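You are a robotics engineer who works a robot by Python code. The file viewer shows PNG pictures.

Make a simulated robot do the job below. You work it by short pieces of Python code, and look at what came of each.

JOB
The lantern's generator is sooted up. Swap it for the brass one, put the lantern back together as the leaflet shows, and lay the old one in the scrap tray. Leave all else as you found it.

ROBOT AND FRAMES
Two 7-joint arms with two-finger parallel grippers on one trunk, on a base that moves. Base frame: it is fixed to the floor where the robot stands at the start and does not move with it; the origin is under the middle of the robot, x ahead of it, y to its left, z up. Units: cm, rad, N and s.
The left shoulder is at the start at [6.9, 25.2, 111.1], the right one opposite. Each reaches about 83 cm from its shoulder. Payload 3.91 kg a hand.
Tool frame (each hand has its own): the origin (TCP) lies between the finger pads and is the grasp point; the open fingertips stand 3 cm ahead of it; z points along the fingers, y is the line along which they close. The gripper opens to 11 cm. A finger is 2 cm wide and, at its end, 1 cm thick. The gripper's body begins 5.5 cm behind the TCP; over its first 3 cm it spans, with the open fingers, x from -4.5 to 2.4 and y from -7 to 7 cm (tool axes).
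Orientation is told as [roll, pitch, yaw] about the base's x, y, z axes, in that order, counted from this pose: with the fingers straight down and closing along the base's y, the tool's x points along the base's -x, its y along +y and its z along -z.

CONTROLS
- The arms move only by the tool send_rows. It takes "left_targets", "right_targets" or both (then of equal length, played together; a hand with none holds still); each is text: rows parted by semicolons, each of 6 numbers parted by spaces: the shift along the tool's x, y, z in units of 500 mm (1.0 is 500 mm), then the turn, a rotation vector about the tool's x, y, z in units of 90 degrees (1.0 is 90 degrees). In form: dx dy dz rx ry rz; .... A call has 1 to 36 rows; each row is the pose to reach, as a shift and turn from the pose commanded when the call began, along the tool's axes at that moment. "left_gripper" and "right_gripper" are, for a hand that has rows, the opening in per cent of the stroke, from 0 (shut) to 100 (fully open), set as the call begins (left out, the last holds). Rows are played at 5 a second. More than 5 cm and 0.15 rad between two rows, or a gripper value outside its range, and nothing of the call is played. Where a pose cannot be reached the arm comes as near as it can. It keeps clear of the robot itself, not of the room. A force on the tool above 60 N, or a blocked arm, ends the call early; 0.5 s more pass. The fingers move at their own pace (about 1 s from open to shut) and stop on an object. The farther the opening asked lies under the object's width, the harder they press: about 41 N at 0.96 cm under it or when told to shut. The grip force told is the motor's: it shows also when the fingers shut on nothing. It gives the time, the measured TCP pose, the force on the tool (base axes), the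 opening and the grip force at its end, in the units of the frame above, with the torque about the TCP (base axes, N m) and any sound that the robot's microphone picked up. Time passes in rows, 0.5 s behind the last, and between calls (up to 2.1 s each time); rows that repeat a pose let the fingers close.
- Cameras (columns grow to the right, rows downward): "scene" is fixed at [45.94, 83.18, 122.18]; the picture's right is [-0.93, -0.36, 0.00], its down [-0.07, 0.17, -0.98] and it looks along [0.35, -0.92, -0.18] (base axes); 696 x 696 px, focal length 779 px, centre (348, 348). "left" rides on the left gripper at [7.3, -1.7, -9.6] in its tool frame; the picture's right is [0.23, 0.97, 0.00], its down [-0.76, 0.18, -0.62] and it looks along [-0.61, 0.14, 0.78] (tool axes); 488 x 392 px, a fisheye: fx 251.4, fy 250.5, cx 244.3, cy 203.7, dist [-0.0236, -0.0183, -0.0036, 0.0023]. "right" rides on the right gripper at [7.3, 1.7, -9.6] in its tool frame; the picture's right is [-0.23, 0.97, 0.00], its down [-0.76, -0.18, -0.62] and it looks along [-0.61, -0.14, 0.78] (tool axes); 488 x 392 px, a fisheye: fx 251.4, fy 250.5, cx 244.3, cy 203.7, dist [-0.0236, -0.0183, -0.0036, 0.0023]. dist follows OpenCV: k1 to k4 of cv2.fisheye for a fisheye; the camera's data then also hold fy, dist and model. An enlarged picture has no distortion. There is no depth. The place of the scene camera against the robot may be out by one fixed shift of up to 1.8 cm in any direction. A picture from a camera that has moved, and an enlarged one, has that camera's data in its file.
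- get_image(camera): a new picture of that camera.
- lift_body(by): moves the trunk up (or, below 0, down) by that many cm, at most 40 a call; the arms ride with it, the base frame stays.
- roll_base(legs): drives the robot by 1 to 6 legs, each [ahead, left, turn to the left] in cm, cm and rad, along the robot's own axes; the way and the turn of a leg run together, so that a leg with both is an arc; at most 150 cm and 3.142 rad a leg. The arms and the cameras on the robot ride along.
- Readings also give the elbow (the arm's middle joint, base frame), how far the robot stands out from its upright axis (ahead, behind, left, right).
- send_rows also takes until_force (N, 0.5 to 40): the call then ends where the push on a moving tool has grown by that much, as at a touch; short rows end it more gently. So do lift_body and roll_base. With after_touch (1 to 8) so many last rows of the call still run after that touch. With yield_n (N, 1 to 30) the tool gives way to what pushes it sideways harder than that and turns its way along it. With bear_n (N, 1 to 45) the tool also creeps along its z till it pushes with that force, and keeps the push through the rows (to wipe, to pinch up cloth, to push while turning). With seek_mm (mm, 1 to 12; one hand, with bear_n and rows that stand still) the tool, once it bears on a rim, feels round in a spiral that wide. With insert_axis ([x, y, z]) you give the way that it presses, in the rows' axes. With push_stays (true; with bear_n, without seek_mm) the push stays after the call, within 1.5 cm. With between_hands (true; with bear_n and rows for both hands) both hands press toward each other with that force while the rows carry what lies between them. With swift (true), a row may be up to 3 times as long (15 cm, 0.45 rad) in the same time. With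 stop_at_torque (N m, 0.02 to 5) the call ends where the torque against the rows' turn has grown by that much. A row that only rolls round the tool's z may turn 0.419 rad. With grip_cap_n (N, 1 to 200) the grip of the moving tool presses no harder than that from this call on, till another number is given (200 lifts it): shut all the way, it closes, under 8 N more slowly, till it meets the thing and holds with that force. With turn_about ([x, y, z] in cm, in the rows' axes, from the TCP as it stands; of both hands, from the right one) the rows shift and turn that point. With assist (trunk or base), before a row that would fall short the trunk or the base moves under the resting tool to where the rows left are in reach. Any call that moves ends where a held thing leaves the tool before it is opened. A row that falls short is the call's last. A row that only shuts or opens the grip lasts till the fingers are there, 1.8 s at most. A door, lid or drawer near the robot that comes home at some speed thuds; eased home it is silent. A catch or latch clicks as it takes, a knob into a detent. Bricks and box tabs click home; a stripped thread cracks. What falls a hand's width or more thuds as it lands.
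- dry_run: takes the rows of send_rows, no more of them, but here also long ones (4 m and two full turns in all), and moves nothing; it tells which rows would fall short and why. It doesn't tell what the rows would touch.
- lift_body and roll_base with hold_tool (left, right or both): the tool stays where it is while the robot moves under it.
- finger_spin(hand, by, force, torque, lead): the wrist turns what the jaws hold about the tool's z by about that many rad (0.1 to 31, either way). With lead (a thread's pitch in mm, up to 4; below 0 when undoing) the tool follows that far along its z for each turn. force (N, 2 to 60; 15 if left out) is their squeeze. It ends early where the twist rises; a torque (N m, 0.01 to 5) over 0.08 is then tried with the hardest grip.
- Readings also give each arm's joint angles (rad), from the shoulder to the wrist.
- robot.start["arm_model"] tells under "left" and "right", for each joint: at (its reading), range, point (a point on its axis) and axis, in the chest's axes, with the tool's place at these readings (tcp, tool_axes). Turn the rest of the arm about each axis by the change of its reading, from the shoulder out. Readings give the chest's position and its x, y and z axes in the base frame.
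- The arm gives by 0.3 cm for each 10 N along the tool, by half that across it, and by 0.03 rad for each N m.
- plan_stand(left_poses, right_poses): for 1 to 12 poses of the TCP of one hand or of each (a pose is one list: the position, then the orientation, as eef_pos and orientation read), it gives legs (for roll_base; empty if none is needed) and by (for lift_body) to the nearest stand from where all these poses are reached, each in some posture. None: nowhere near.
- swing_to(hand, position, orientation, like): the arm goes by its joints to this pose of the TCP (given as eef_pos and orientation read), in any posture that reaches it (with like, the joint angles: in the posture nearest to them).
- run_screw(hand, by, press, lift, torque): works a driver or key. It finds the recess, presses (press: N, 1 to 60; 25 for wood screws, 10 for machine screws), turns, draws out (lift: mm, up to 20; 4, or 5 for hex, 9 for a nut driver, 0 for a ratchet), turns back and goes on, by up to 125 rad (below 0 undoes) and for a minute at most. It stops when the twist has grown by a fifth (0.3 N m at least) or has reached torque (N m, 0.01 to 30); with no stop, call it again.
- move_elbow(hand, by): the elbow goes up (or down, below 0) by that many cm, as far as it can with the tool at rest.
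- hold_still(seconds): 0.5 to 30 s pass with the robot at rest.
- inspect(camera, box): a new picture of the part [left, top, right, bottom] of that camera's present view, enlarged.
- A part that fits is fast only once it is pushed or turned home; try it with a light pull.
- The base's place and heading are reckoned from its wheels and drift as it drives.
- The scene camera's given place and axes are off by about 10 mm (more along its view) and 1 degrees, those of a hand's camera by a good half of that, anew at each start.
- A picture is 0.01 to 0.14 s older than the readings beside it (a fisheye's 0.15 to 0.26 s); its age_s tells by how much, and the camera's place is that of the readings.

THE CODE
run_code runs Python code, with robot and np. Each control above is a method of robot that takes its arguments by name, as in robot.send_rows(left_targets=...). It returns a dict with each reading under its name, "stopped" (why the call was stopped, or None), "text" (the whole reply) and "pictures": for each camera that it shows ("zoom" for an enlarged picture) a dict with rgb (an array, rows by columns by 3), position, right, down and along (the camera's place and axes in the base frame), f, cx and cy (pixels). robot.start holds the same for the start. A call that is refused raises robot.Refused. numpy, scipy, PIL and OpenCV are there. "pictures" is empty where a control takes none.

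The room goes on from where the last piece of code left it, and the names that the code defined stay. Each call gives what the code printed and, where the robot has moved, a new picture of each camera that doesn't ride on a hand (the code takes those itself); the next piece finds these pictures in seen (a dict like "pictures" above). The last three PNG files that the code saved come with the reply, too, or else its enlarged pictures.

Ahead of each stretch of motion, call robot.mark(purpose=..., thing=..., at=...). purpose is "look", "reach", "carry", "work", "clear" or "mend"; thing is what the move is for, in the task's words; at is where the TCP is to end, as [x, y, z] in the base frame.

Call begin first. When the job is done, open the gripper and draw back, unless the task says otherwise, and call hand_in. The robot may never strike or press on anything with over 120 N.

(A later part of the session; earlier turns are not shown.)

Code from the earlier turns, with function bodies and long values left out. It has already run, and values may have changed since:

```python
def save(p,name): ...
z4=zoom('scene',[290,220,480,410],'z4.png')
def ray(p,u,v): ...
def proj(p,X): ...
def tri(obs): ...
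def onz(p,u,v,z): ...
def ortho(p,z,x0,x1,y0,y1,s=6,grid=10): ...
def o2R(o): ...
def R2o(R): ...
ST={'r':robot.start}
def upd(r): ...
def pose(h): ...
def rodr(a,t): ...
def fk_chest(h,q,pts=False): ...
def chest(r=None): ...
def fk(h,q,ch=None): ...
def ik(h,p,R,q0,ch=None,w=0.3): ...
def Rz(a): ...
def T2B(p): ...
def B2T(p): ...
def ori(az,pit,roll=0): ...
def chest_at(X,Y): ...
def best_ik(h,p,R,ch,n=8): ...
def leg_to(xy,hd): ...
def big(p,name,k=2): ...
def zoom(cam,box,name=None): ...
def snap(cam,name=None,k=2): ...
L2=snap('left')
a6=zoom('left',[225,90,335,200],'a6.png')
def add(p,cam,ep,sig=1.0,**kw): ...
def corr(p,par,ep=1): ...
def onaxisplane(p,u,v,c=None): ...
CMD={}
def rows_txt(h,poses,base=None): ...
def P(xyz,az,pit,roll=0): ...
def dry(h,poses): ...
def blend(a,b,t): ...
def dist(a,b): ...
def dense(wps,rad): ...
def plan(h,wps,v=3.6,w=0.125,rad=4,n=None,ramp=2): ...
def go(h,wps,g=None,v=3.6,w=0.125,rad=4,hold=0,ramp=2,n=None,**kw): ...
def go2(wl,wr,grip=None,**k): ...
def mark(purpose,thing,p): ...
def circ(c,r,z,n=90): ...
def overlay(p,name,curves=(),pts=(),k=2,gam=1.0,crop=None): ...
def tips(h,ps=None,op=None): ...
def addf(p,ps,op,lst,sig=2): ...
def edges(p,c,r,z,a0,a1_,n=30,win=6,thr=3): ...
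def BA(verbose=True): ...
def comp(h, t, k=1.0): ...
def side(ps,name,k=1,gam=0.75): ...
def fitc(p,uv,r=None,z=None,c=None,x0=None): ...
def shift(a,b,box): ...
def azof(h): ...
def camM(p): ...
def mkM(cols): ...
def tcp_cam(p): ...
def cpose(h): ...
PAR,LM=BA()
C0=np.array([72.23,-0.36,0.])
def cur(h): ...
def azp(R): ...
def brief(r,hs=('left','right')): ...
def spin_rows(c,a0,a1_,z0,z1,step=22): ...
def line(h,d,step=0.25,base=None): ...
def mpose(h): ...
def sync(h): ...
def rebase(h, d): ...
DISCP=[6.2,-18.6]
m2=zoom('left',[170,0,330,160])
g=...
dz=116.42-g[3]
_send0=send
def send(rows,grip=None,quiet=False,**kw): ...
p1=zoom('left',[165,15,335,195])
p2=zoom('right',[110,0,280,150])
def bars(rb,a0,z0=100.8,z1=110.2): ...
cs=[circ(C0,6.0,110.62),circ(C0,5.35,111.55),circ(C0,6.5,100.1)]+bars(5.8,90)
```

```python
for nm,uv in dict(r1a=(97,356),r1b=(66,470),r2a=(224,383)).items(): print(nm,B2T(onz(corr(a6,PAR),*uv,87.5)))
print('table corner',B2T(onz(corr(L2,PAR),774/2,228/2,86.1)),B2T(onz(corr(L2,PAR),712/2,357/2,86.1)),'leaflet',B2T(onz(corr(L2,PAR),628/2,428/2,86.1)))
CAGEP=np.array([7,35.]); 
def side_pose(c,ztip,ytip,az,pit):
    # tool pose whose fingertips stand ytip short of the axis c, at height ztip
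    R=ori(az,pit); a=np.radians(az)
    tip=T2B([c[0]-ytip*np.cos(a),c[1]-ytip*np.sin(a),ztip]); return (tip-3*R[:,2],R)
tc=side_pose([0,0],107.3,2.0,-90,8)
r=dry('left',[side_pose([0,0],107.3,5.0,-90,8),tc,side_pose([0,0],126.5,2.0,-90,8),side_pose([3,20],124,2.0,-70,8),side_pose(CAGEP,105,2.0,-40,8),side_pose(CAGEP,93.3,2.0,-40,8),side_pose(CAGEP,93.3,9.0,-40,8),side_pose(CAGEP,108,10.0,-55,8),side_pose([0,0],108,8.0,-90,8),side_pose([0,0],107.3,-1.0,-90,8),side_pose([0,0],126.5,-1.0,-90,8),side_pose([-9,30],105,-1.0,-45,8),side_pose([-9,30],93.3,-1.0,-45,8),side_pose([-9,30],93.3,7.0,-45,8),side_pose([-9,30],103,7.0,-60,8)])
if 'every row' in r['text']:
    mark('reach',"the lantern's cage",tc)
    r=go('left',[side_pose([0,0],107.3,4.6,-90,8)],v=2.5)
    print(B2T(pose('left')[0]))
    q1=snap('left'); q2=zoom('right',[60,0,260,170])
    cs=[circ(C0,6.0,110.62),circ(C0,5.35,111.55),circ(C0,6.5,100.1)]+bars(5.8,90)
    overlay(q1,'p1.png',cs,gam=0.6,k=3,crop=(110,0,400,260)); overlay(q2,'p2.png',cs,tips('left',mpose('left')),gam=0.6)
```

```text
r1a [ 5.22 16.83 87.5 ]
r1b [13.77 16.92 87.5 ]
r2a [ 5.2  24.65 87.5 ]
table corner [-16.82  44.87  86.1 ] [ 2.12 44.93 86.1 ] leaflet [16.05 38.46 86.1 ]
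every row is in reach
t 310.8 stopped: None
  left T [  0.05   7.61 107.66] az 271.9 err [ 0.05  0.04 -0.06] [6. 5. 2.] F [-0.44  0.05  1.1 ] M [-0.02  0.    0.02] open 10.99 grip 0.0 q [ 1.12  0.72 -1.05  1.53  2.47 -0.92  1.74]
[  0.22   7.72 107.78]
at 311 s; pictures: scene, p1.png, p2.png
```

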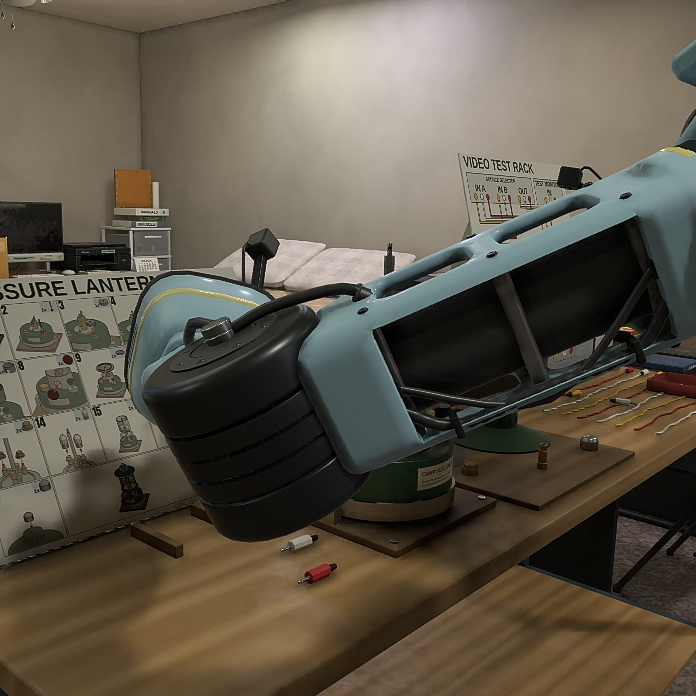

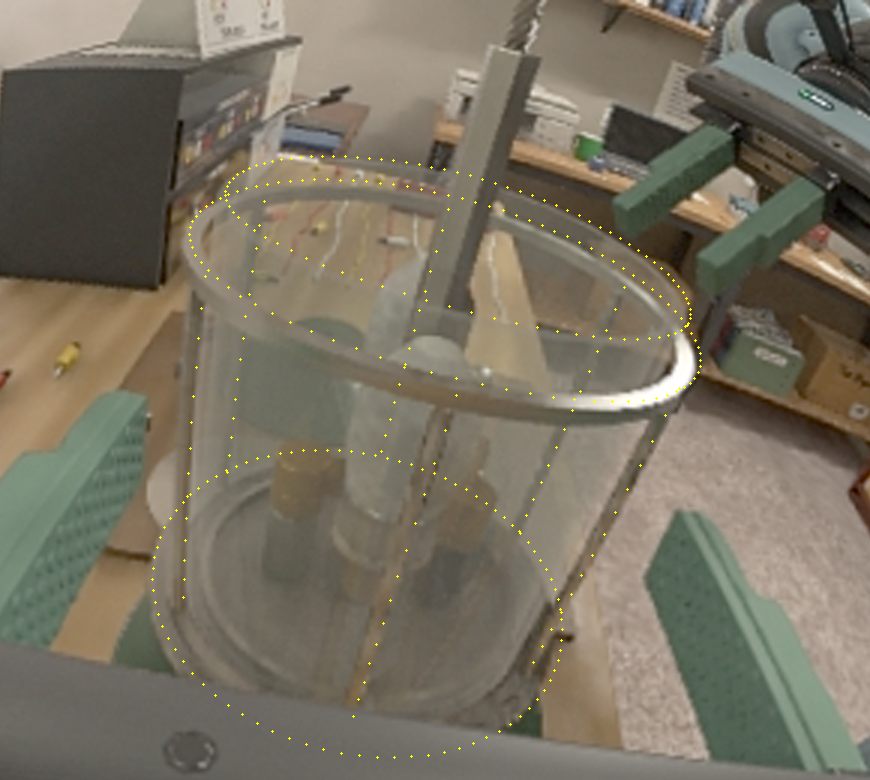

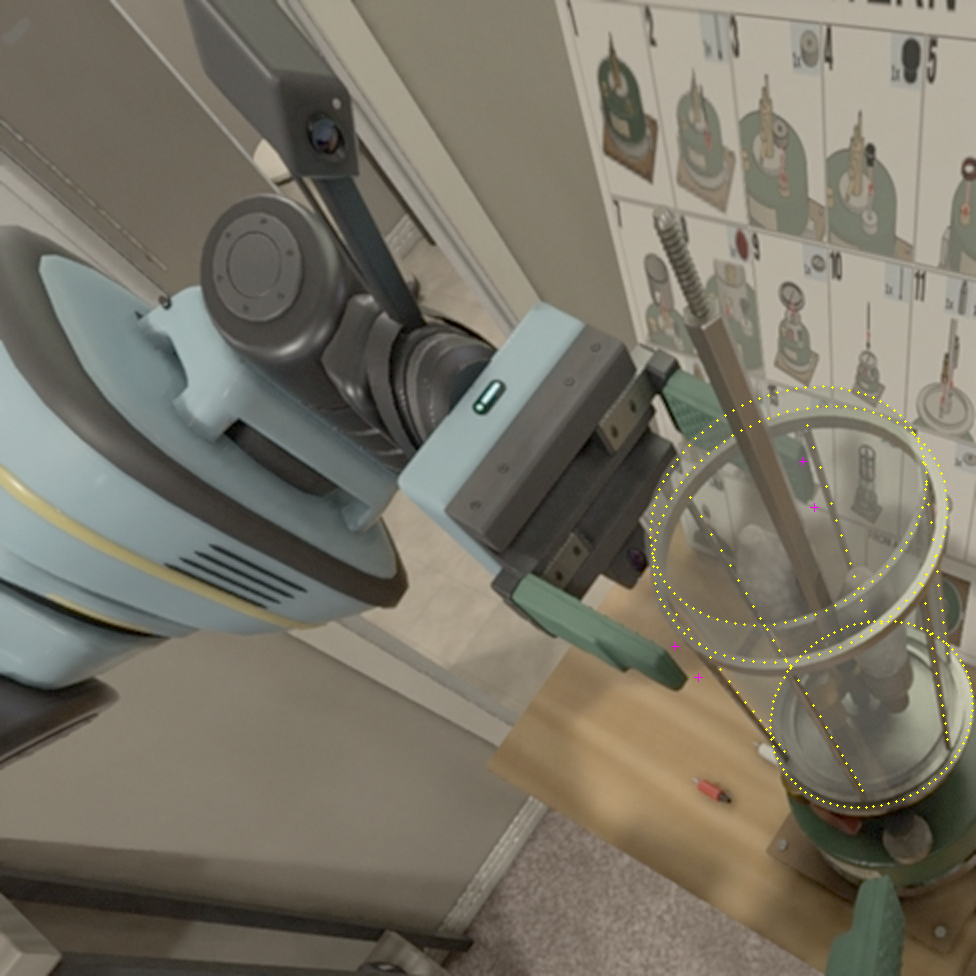

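```python
tc=side_pose([0,0],107.3,1.95,-90,8)
r=send({'left':plan('left',[tc],v=0.7)},until_force=4)
def grip(h,f):
    r=send({h:[cur(h)]},{h:0},quiet=True,grip_cap_n=f)
    if r[h+'_grasp_force']<0.5*min(f,40):
        r=upd(robot.hold_still(seconds=0.5))
    brief(r,(h,)); return r
if r['stopped'] is None:
    r=grip('left',10)
    q1=snap('left'); q2=zoom('right',[130,20,260,150])
    overlay(q1,'p1.png',cs,gam=0.6,k=3,crop=(110,0,400,260)); overlay(q2,'p2.png',[],tips('left',mpose('left')),gam=0.6)
```

```text
t 312.4 stopped: None
  left T [ -0.1    5.03 107.69] az 271.2 err [-0.1   0.11 -0.03] [6. 3. 3.] F [0.4  0.36 0.3 ] M [0.   0.02 0.01] open 10.99 grip 0.0 q [ 1.13  0.68 -1.07  1.54  2.43 -0.87  1.77]
t 312.9 stopped: None
  left T [ -0.09   5.03 107.69] az 271.2 err [-0.09  0.11 -0.03] [6. 3. 4.] F [ 0.09 -0.13  0.34] M [-0.02 -0.04 -0.03] open 10.62 grip 9.7 q [ 1.13  0.68 -1.07  1.54  2.43 -0.87  1.77]
at 313 s; pictures: scene, p1.png, p2.png
```

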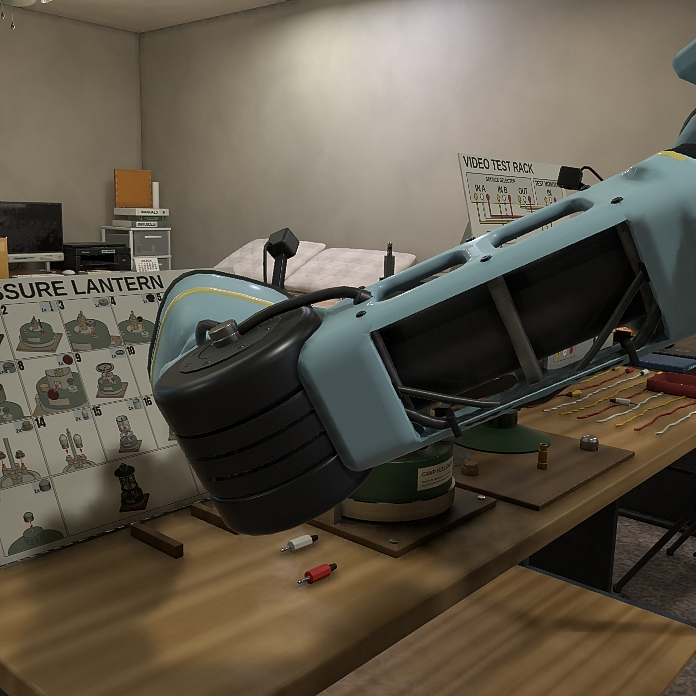

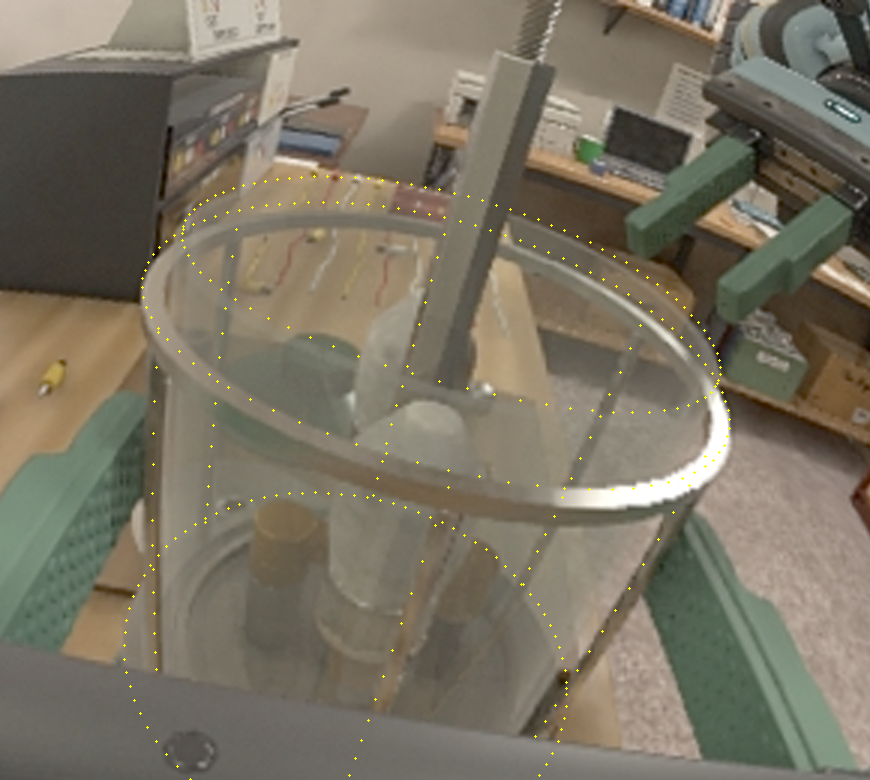

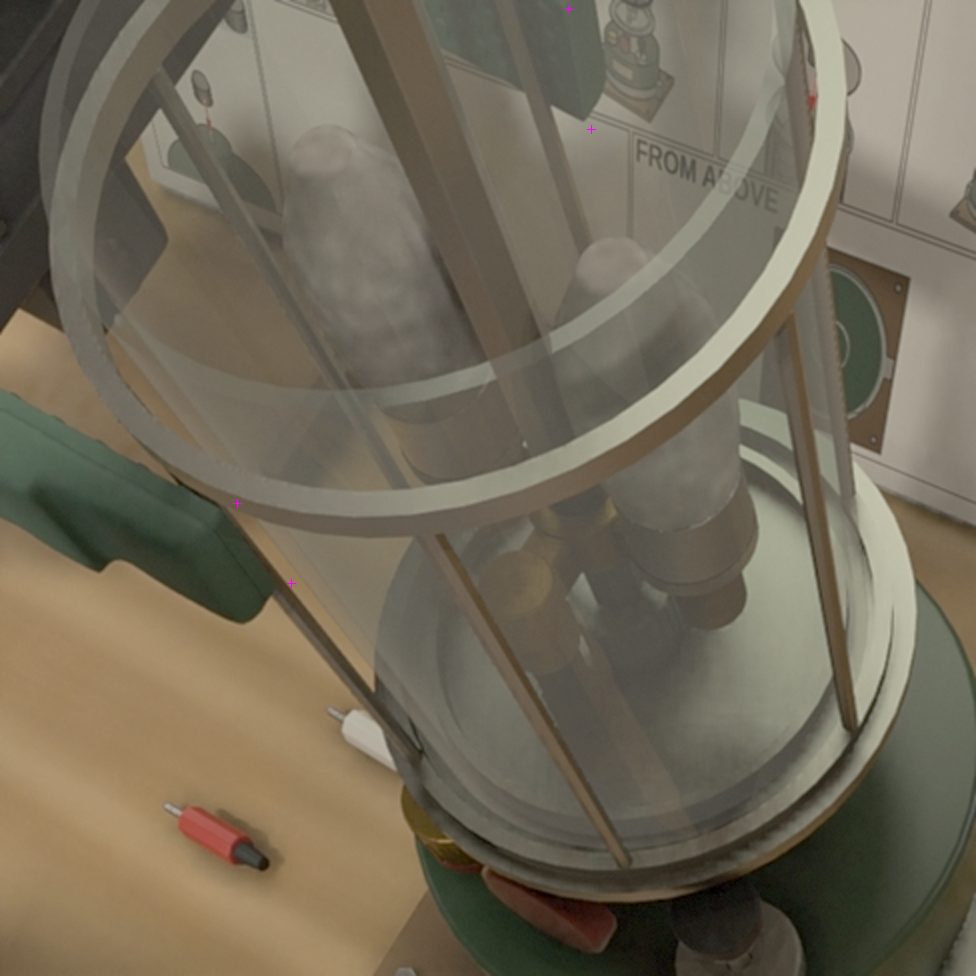

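```python
CAGEG=CMD['left']; cg0=snap('left'); cg0r=q2
CAGEP=np.array([5.5,35.5])
mark('carry',"the lantern's cage",side_pose(CAGEP,93.3,1.95,-40,8))
r=send({'left':line('left',[0,0,2.0],0.4)},until_force=8)
q1=snap('left'); q2=zoom('right',[130,20,260,150])
side([cg0,q1],'p1.png',1.6,0.65); side([cg0r,q2],'p2.png',1.5,0.65)
```

```text
t 314.3 stopped: None
  left T [  0.14   4.85 109.67] az 271.0 err [ 0.14 -0.07 -0.05] [8. 2. 3.] F [-0.74 -0.59 -1.5 ] M [0.06 0.   0.02] open 10.62 grip 8.7 q [ 1.16  0.69 -1.07  1.56  2.42 -0.87  1.82]
at 314 s; pictures: scene, p1.png, p2.png
```

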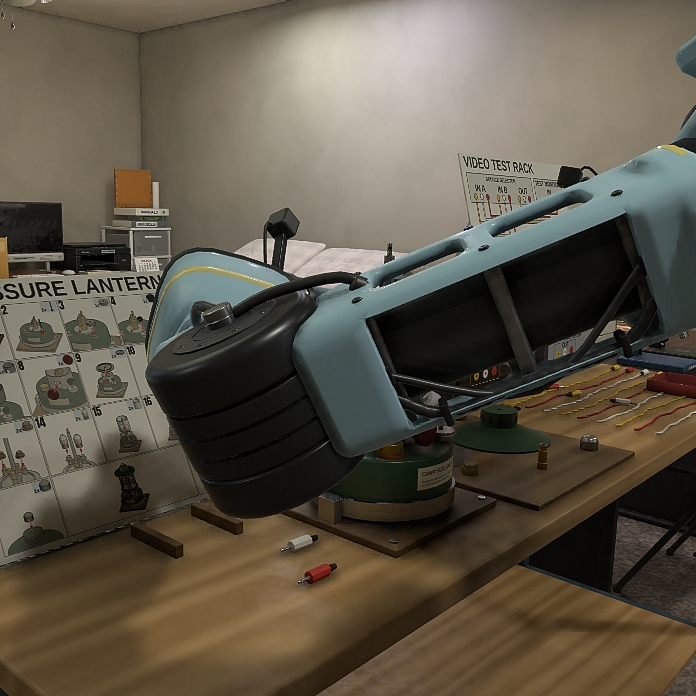

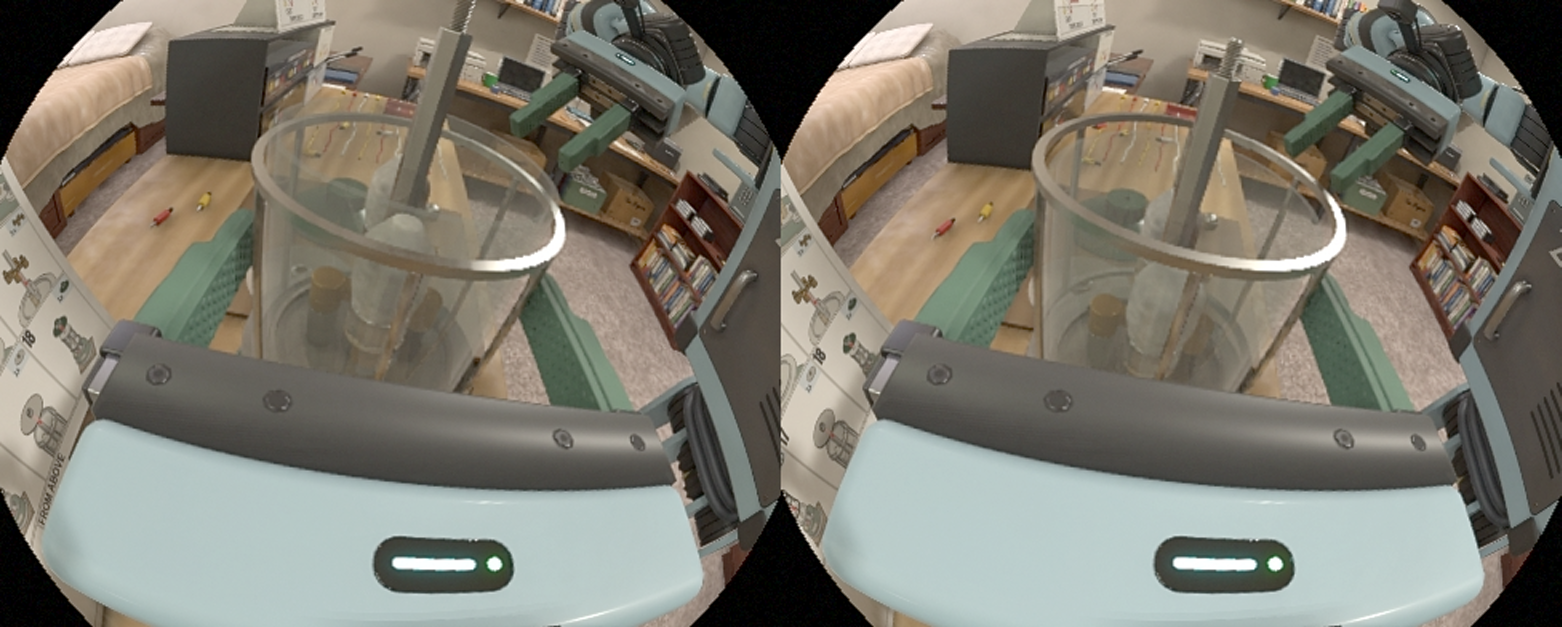

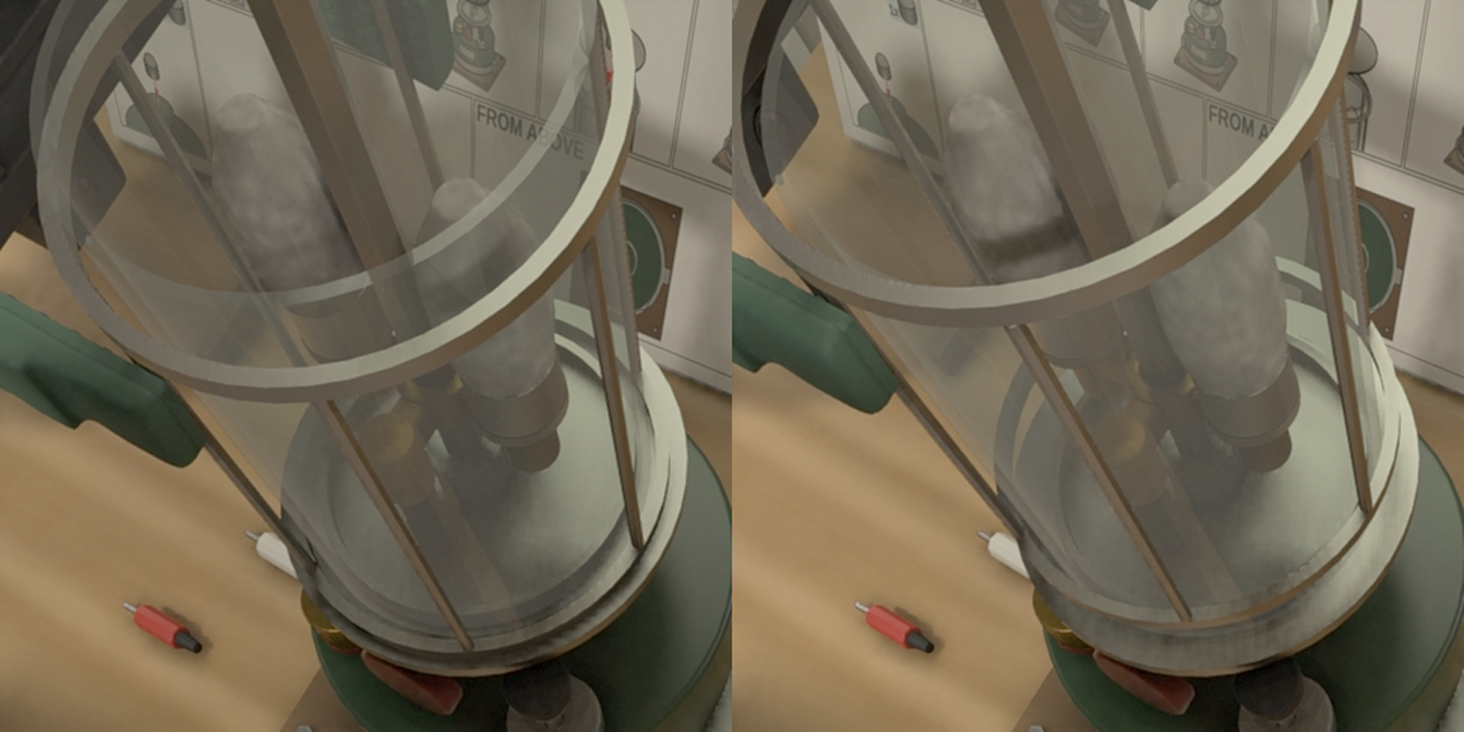

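```python
r=send({'left':line('left',[0,0,10.0],0.5)},until_force=5)
q1=snap('left'); q2=zoom('right',[110,0,280,150])
overlay(q2,'p2.png',[circ(C0,5.35,111.55)],gam=0.6); side([cg0,q1],'p1.png',1.6,0.65)
```

```text
t 318.6 stopped: None
  left T [  0.02   4.87 119.68] az 269.7 err [ 0.02 -0.05 -0.04] [ 2. -1.  3.] F [ 0.37  0.45 -0.2 ] M [ 0.06 -0.01  0.01] open 10.62 grip 9.3 q [ 1.34  0.72 -1.06  1.63  2.43 -0.86  2.03]
at 319 s; pictures: scene, p2.png, p1.png
```

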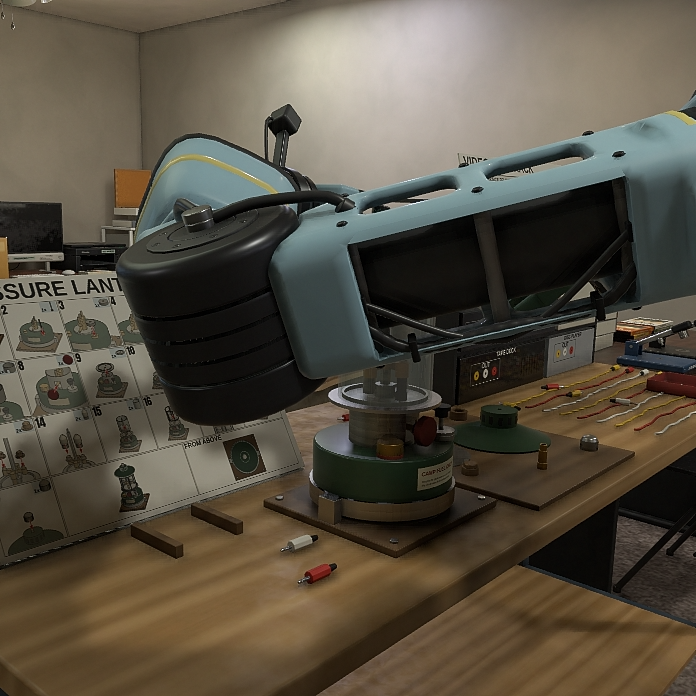

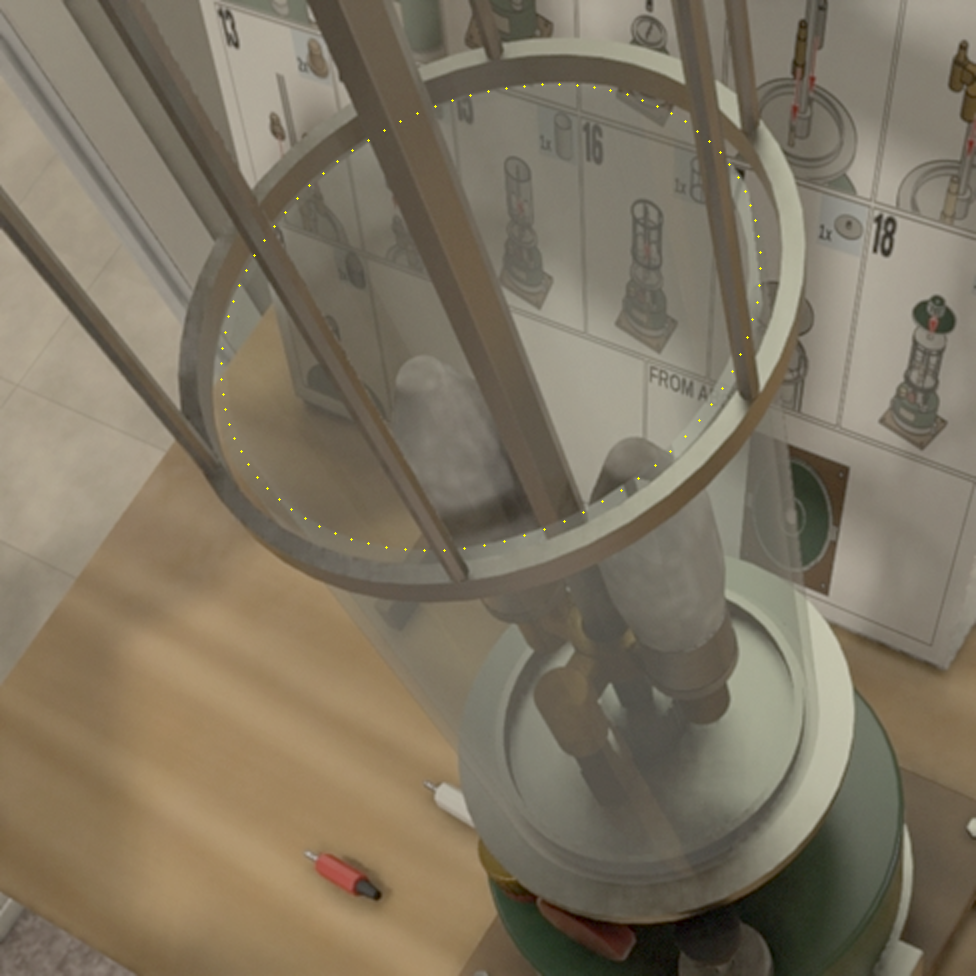

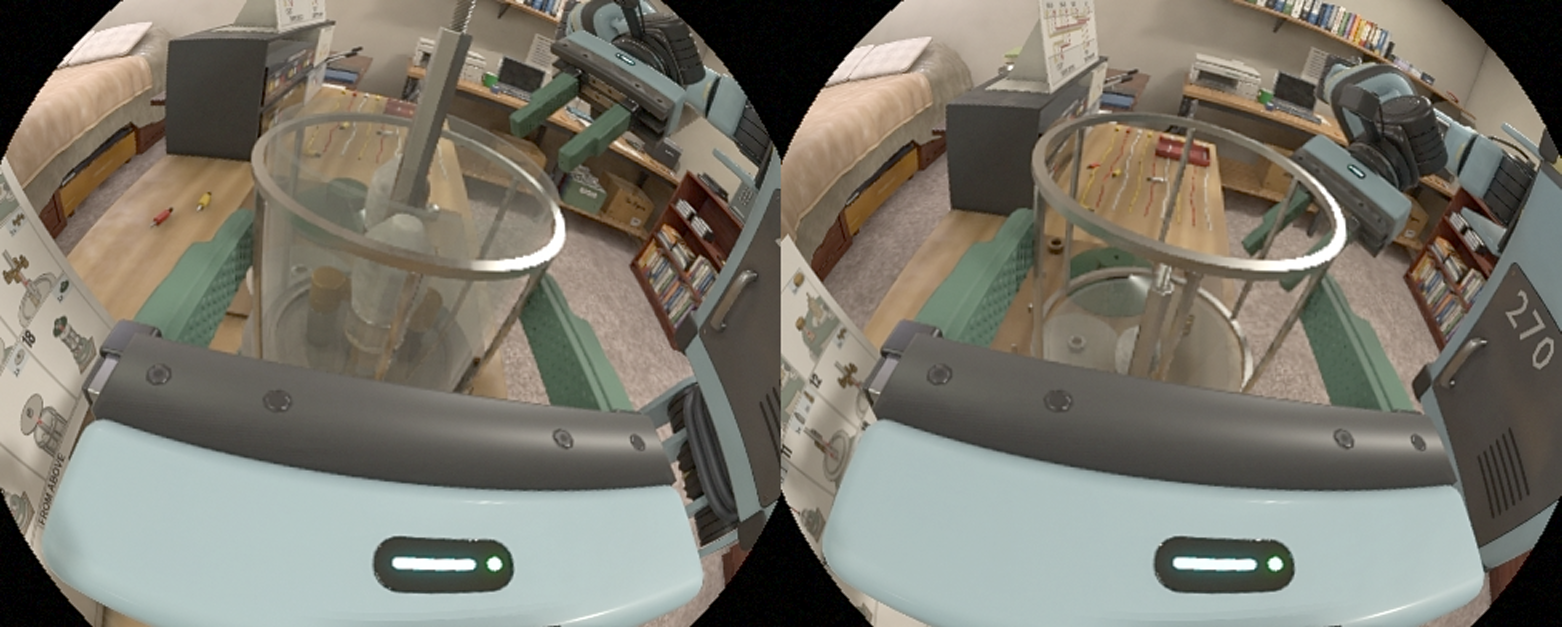

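```python
cage_ref=dict(left=q1,right=q2,cmd=CMD['left'])
sp=lambda c,z,az,y=1.95: side_pose(c,z,y,az,8)
r=go('left',[sp([0,0],128.5,-90),sp([1.5,20],126.5,-72),sp(CAGEP,108,-40),sp(CAGEP,94.6,-40)],rad=[2,9,6],ramp=3,v=3.2)
print(B2T(ST['r']['left_elbow']))
q1=snap('left','q1.png')
r=send({'left':line('left',[0,0,-2.0],0.25)},until_force=2.5)
q3=snap('left'); side([q1,q3],'p1.png',1.6,0.65); s1=zoom('scene',[0,400,296,696],'s1.png')
```

```text
t 323.6 stopped: None
  left T [ 1.58 38.57 95.07] az 319.6 err [-0.15 -0.09  0.05] [ 0. -1.  2.] F [ 0.39 -0.49 -1.  ] M [0.05 0.02 0.03] open 10.62 grip 9.3 q [ 0.29  0.88 -0.21  1.41  2.42 -0.69  1.51]
[-42.88  48.5  103.93]
t 325.5 stopped: stopped in row 7 (left hand): the force on the tool changed by as much as was asked; the commanded pose now lies on the row's line, as far along as the tool got
  left T [ 1.82 38.77 94.02] az 320.6 err [ 0.09  0.11 -0.05] [-1.  0.  2.] F [-0.55  0.33  0.2 ] M [-0.04  0.03 -0.01] open 10.62 grip 9.1 q [ 0.3   0.86 -0.21  1.37  2.42 -0.71  1.49]
  > stopped in row 7 (left hand): the force on the tool changed by as much as was asked; the commanded pose now lies on the row's line, as far along as the tool got
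at 325 s; pictures: scene, q1.png, p1.png, s1.png
```

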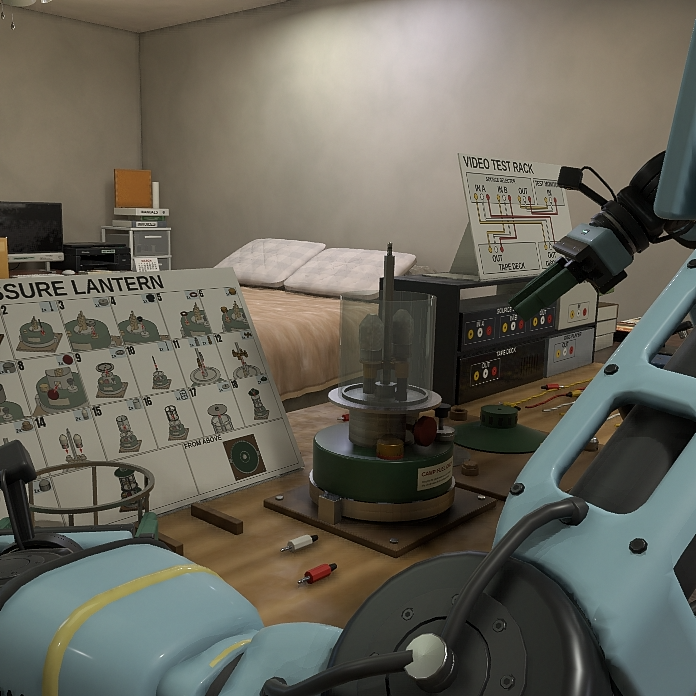

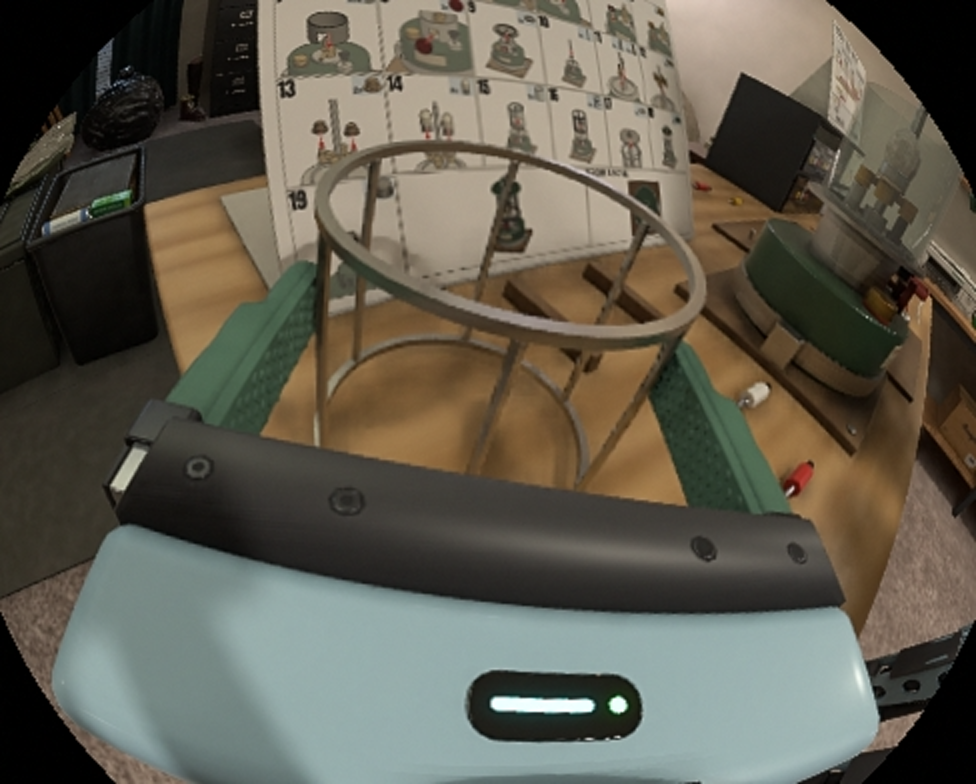

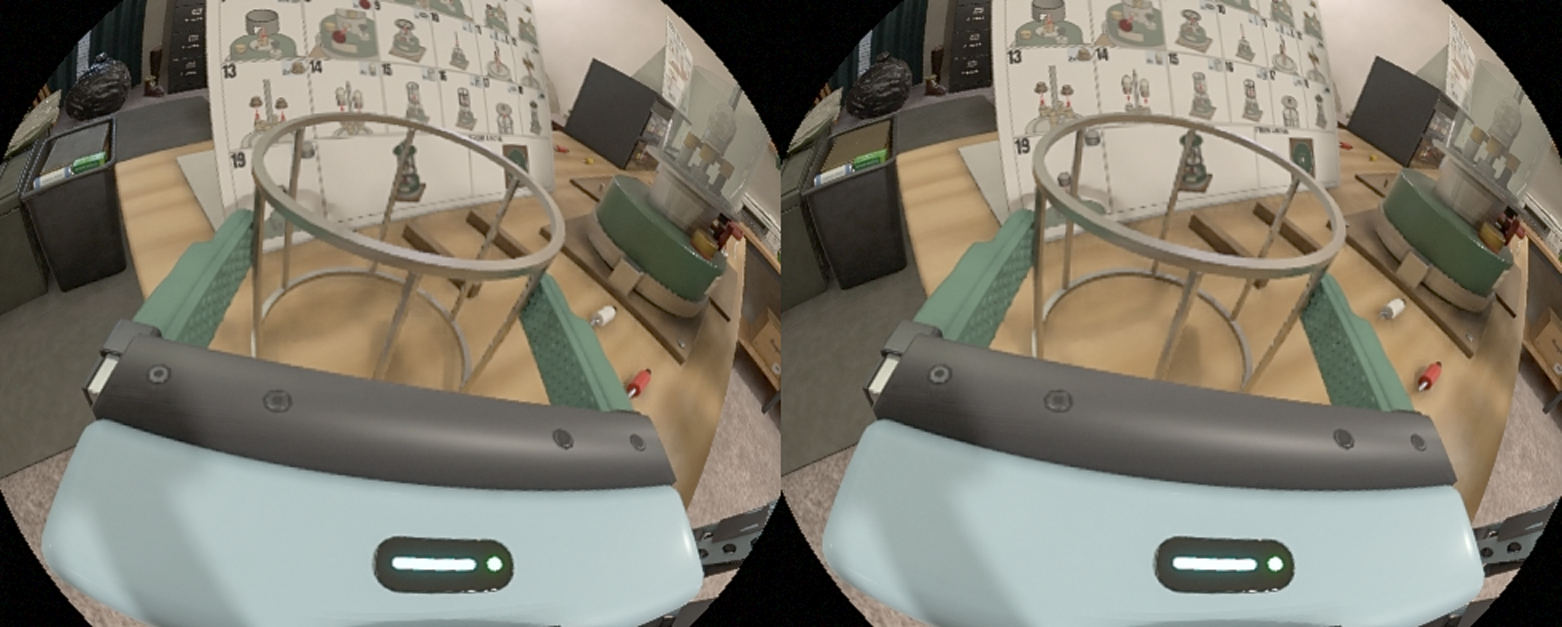

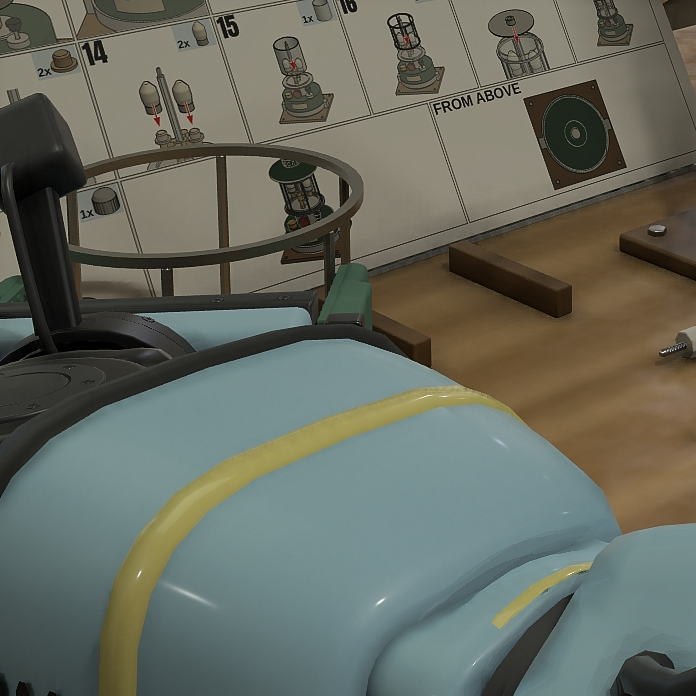

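```python
CAGESET=CMD['left']; cs_ref=q3
s2=zoom('scene',[325,285,450,410],'s2.png')
overlay(s2,'s3.png',[circ(C0,5.35,111.55),circ(C0,6.5,99.9),circ(C0,5.35,99.9)],k=2,gam=0.6)
print(onaxisplane(z4,185,295),onaxisplane(z4,535,303),onaxisplane(z4,164,308),onaxisplane(z4,555,317))
```

```text
(-5.47, 110.63) (5.37, 110.74) (-6.11, 110.2) (6.0, 110.33)
at 325 s; pictures: s2.png, s3.png
```

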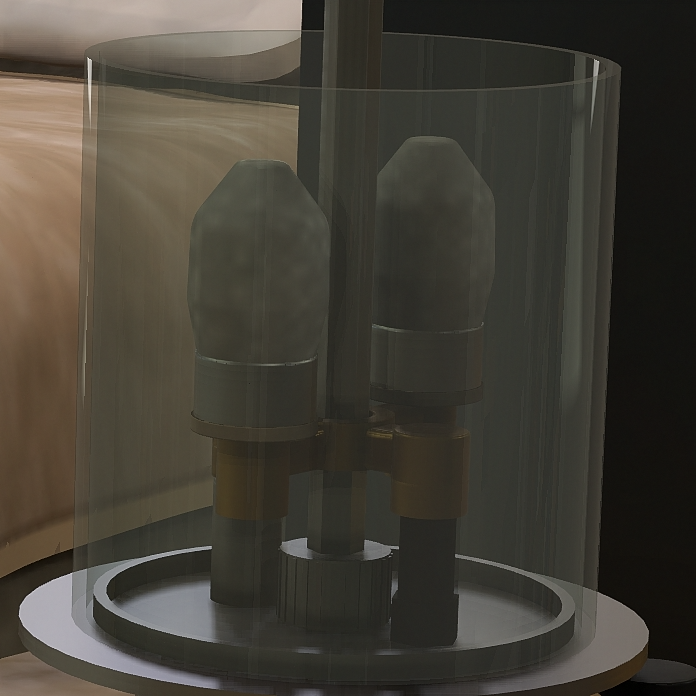

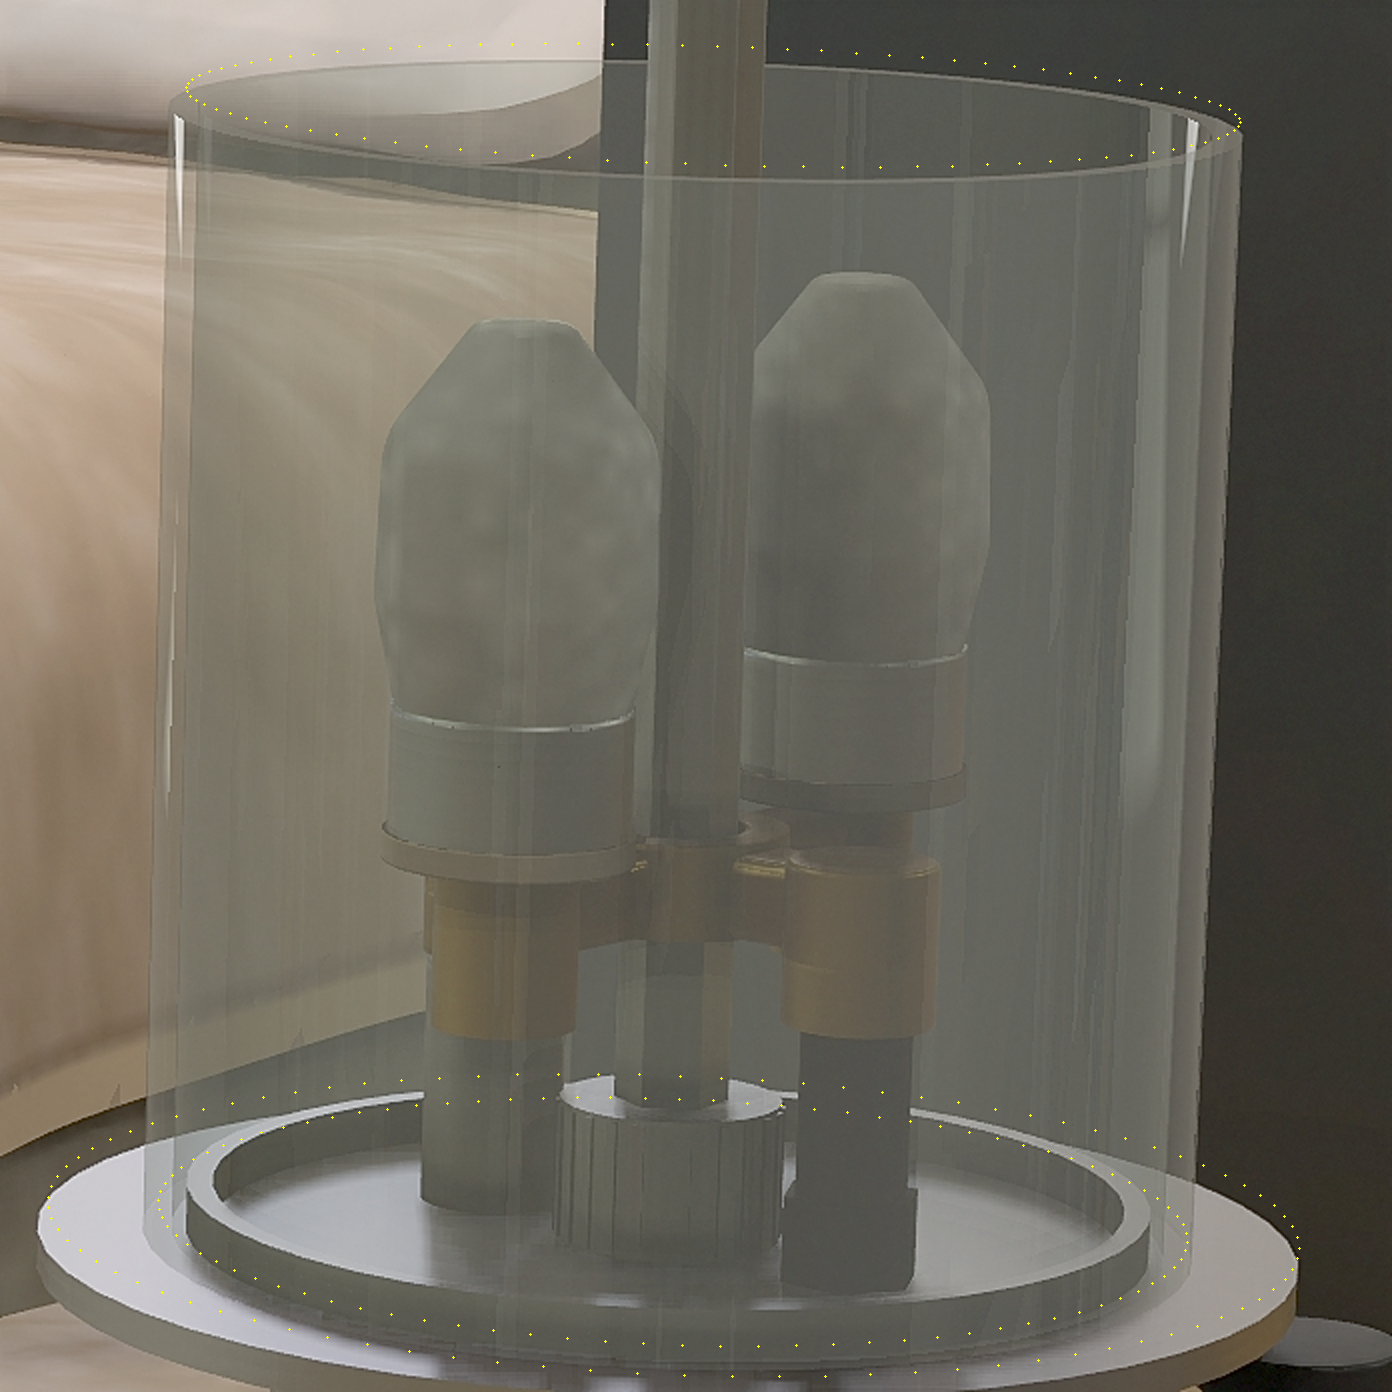

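```python
zc_=B2T(CAGESET[0])[2]-3*np.sin(np.radians(8))
gp=lambda c,z,az,y: side_pose(c,z,y,az,0)
GLP=np.array([-9,30.])
r=dry('left',[sp(CAGEP,zc_,-40,6.5),sp(CAGEP,103,-45,9),gp([0,0],108.4,-75,18),gp([0,0],108.4,-90,8),gp([0,0],108.4,-90,0.7),gp([0,0],129.5,-90,0.7),gp([-4,17],127,-70,0.7),gp(GLP,108,-45,0.7),gp(GLP,94.7,-45,0.7),gp(GLP,94.7,-45,7),gp(GLP,104,-55,8)])
if 'every row' in r['text']:
    mark('clear',"the lantern's cage",sp(CAGEP,zc_,-40,7))
    r=send({'left':[CAGESET,sp(CAGEP,zc_,-40,2.3),sp(CAGEP,zc_,-40,3.3)]},{'left':11},quiet=True)
    cs_ref2=snap('left')
    mark('reach',"the lantern's globe",gp([0,0],108.4,-90,0.7))
    r=go('left',[sp(CAGEP,zc_+0.5,-40,8),sp(CAGEP,106,-48,9),gp([0,0],108.4,-80,15),gp([0,0],108.4,-90,7),gp([0,0],108.4,-90,3.0)],rad=[2,5,5,2],ramp=2)
    print(B2T(pose('left')[0]))
    q1=snap('left'); q2=zoom('right',[110,0,280,150])
    cs=[circ(C0,5.4,111.45),circ(C0,6.5,99.9),circ(C0,5.4,99.9)]
    overlay(q1,'p1.png',cs,tips('left',tcp_cam(q1)),gam=0.6,k=3,crop=(110,0,400,260)); overlay(q2,'p2.png',cs,tips('left',mpose('left')),gam=0.6)
```

```text
every row is in reach
t 330.3 stopped: None
  left T [  0.13   6.05 108.24] az 254.8 err [ 0.13  0.05 -0.16] [ 6. -2.  2.] F [ 0.27  0.42 -0.8 ] M [ 0.   -0.01 -0.03] open 11.0 grip 0.0 q [ 0.83  0.49 -0.59  1.49  2.17 -1.1   1.85]
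[  0.04   5.9  108.28]
at 330 s; pictures: scene, p1.png, p2.png
```

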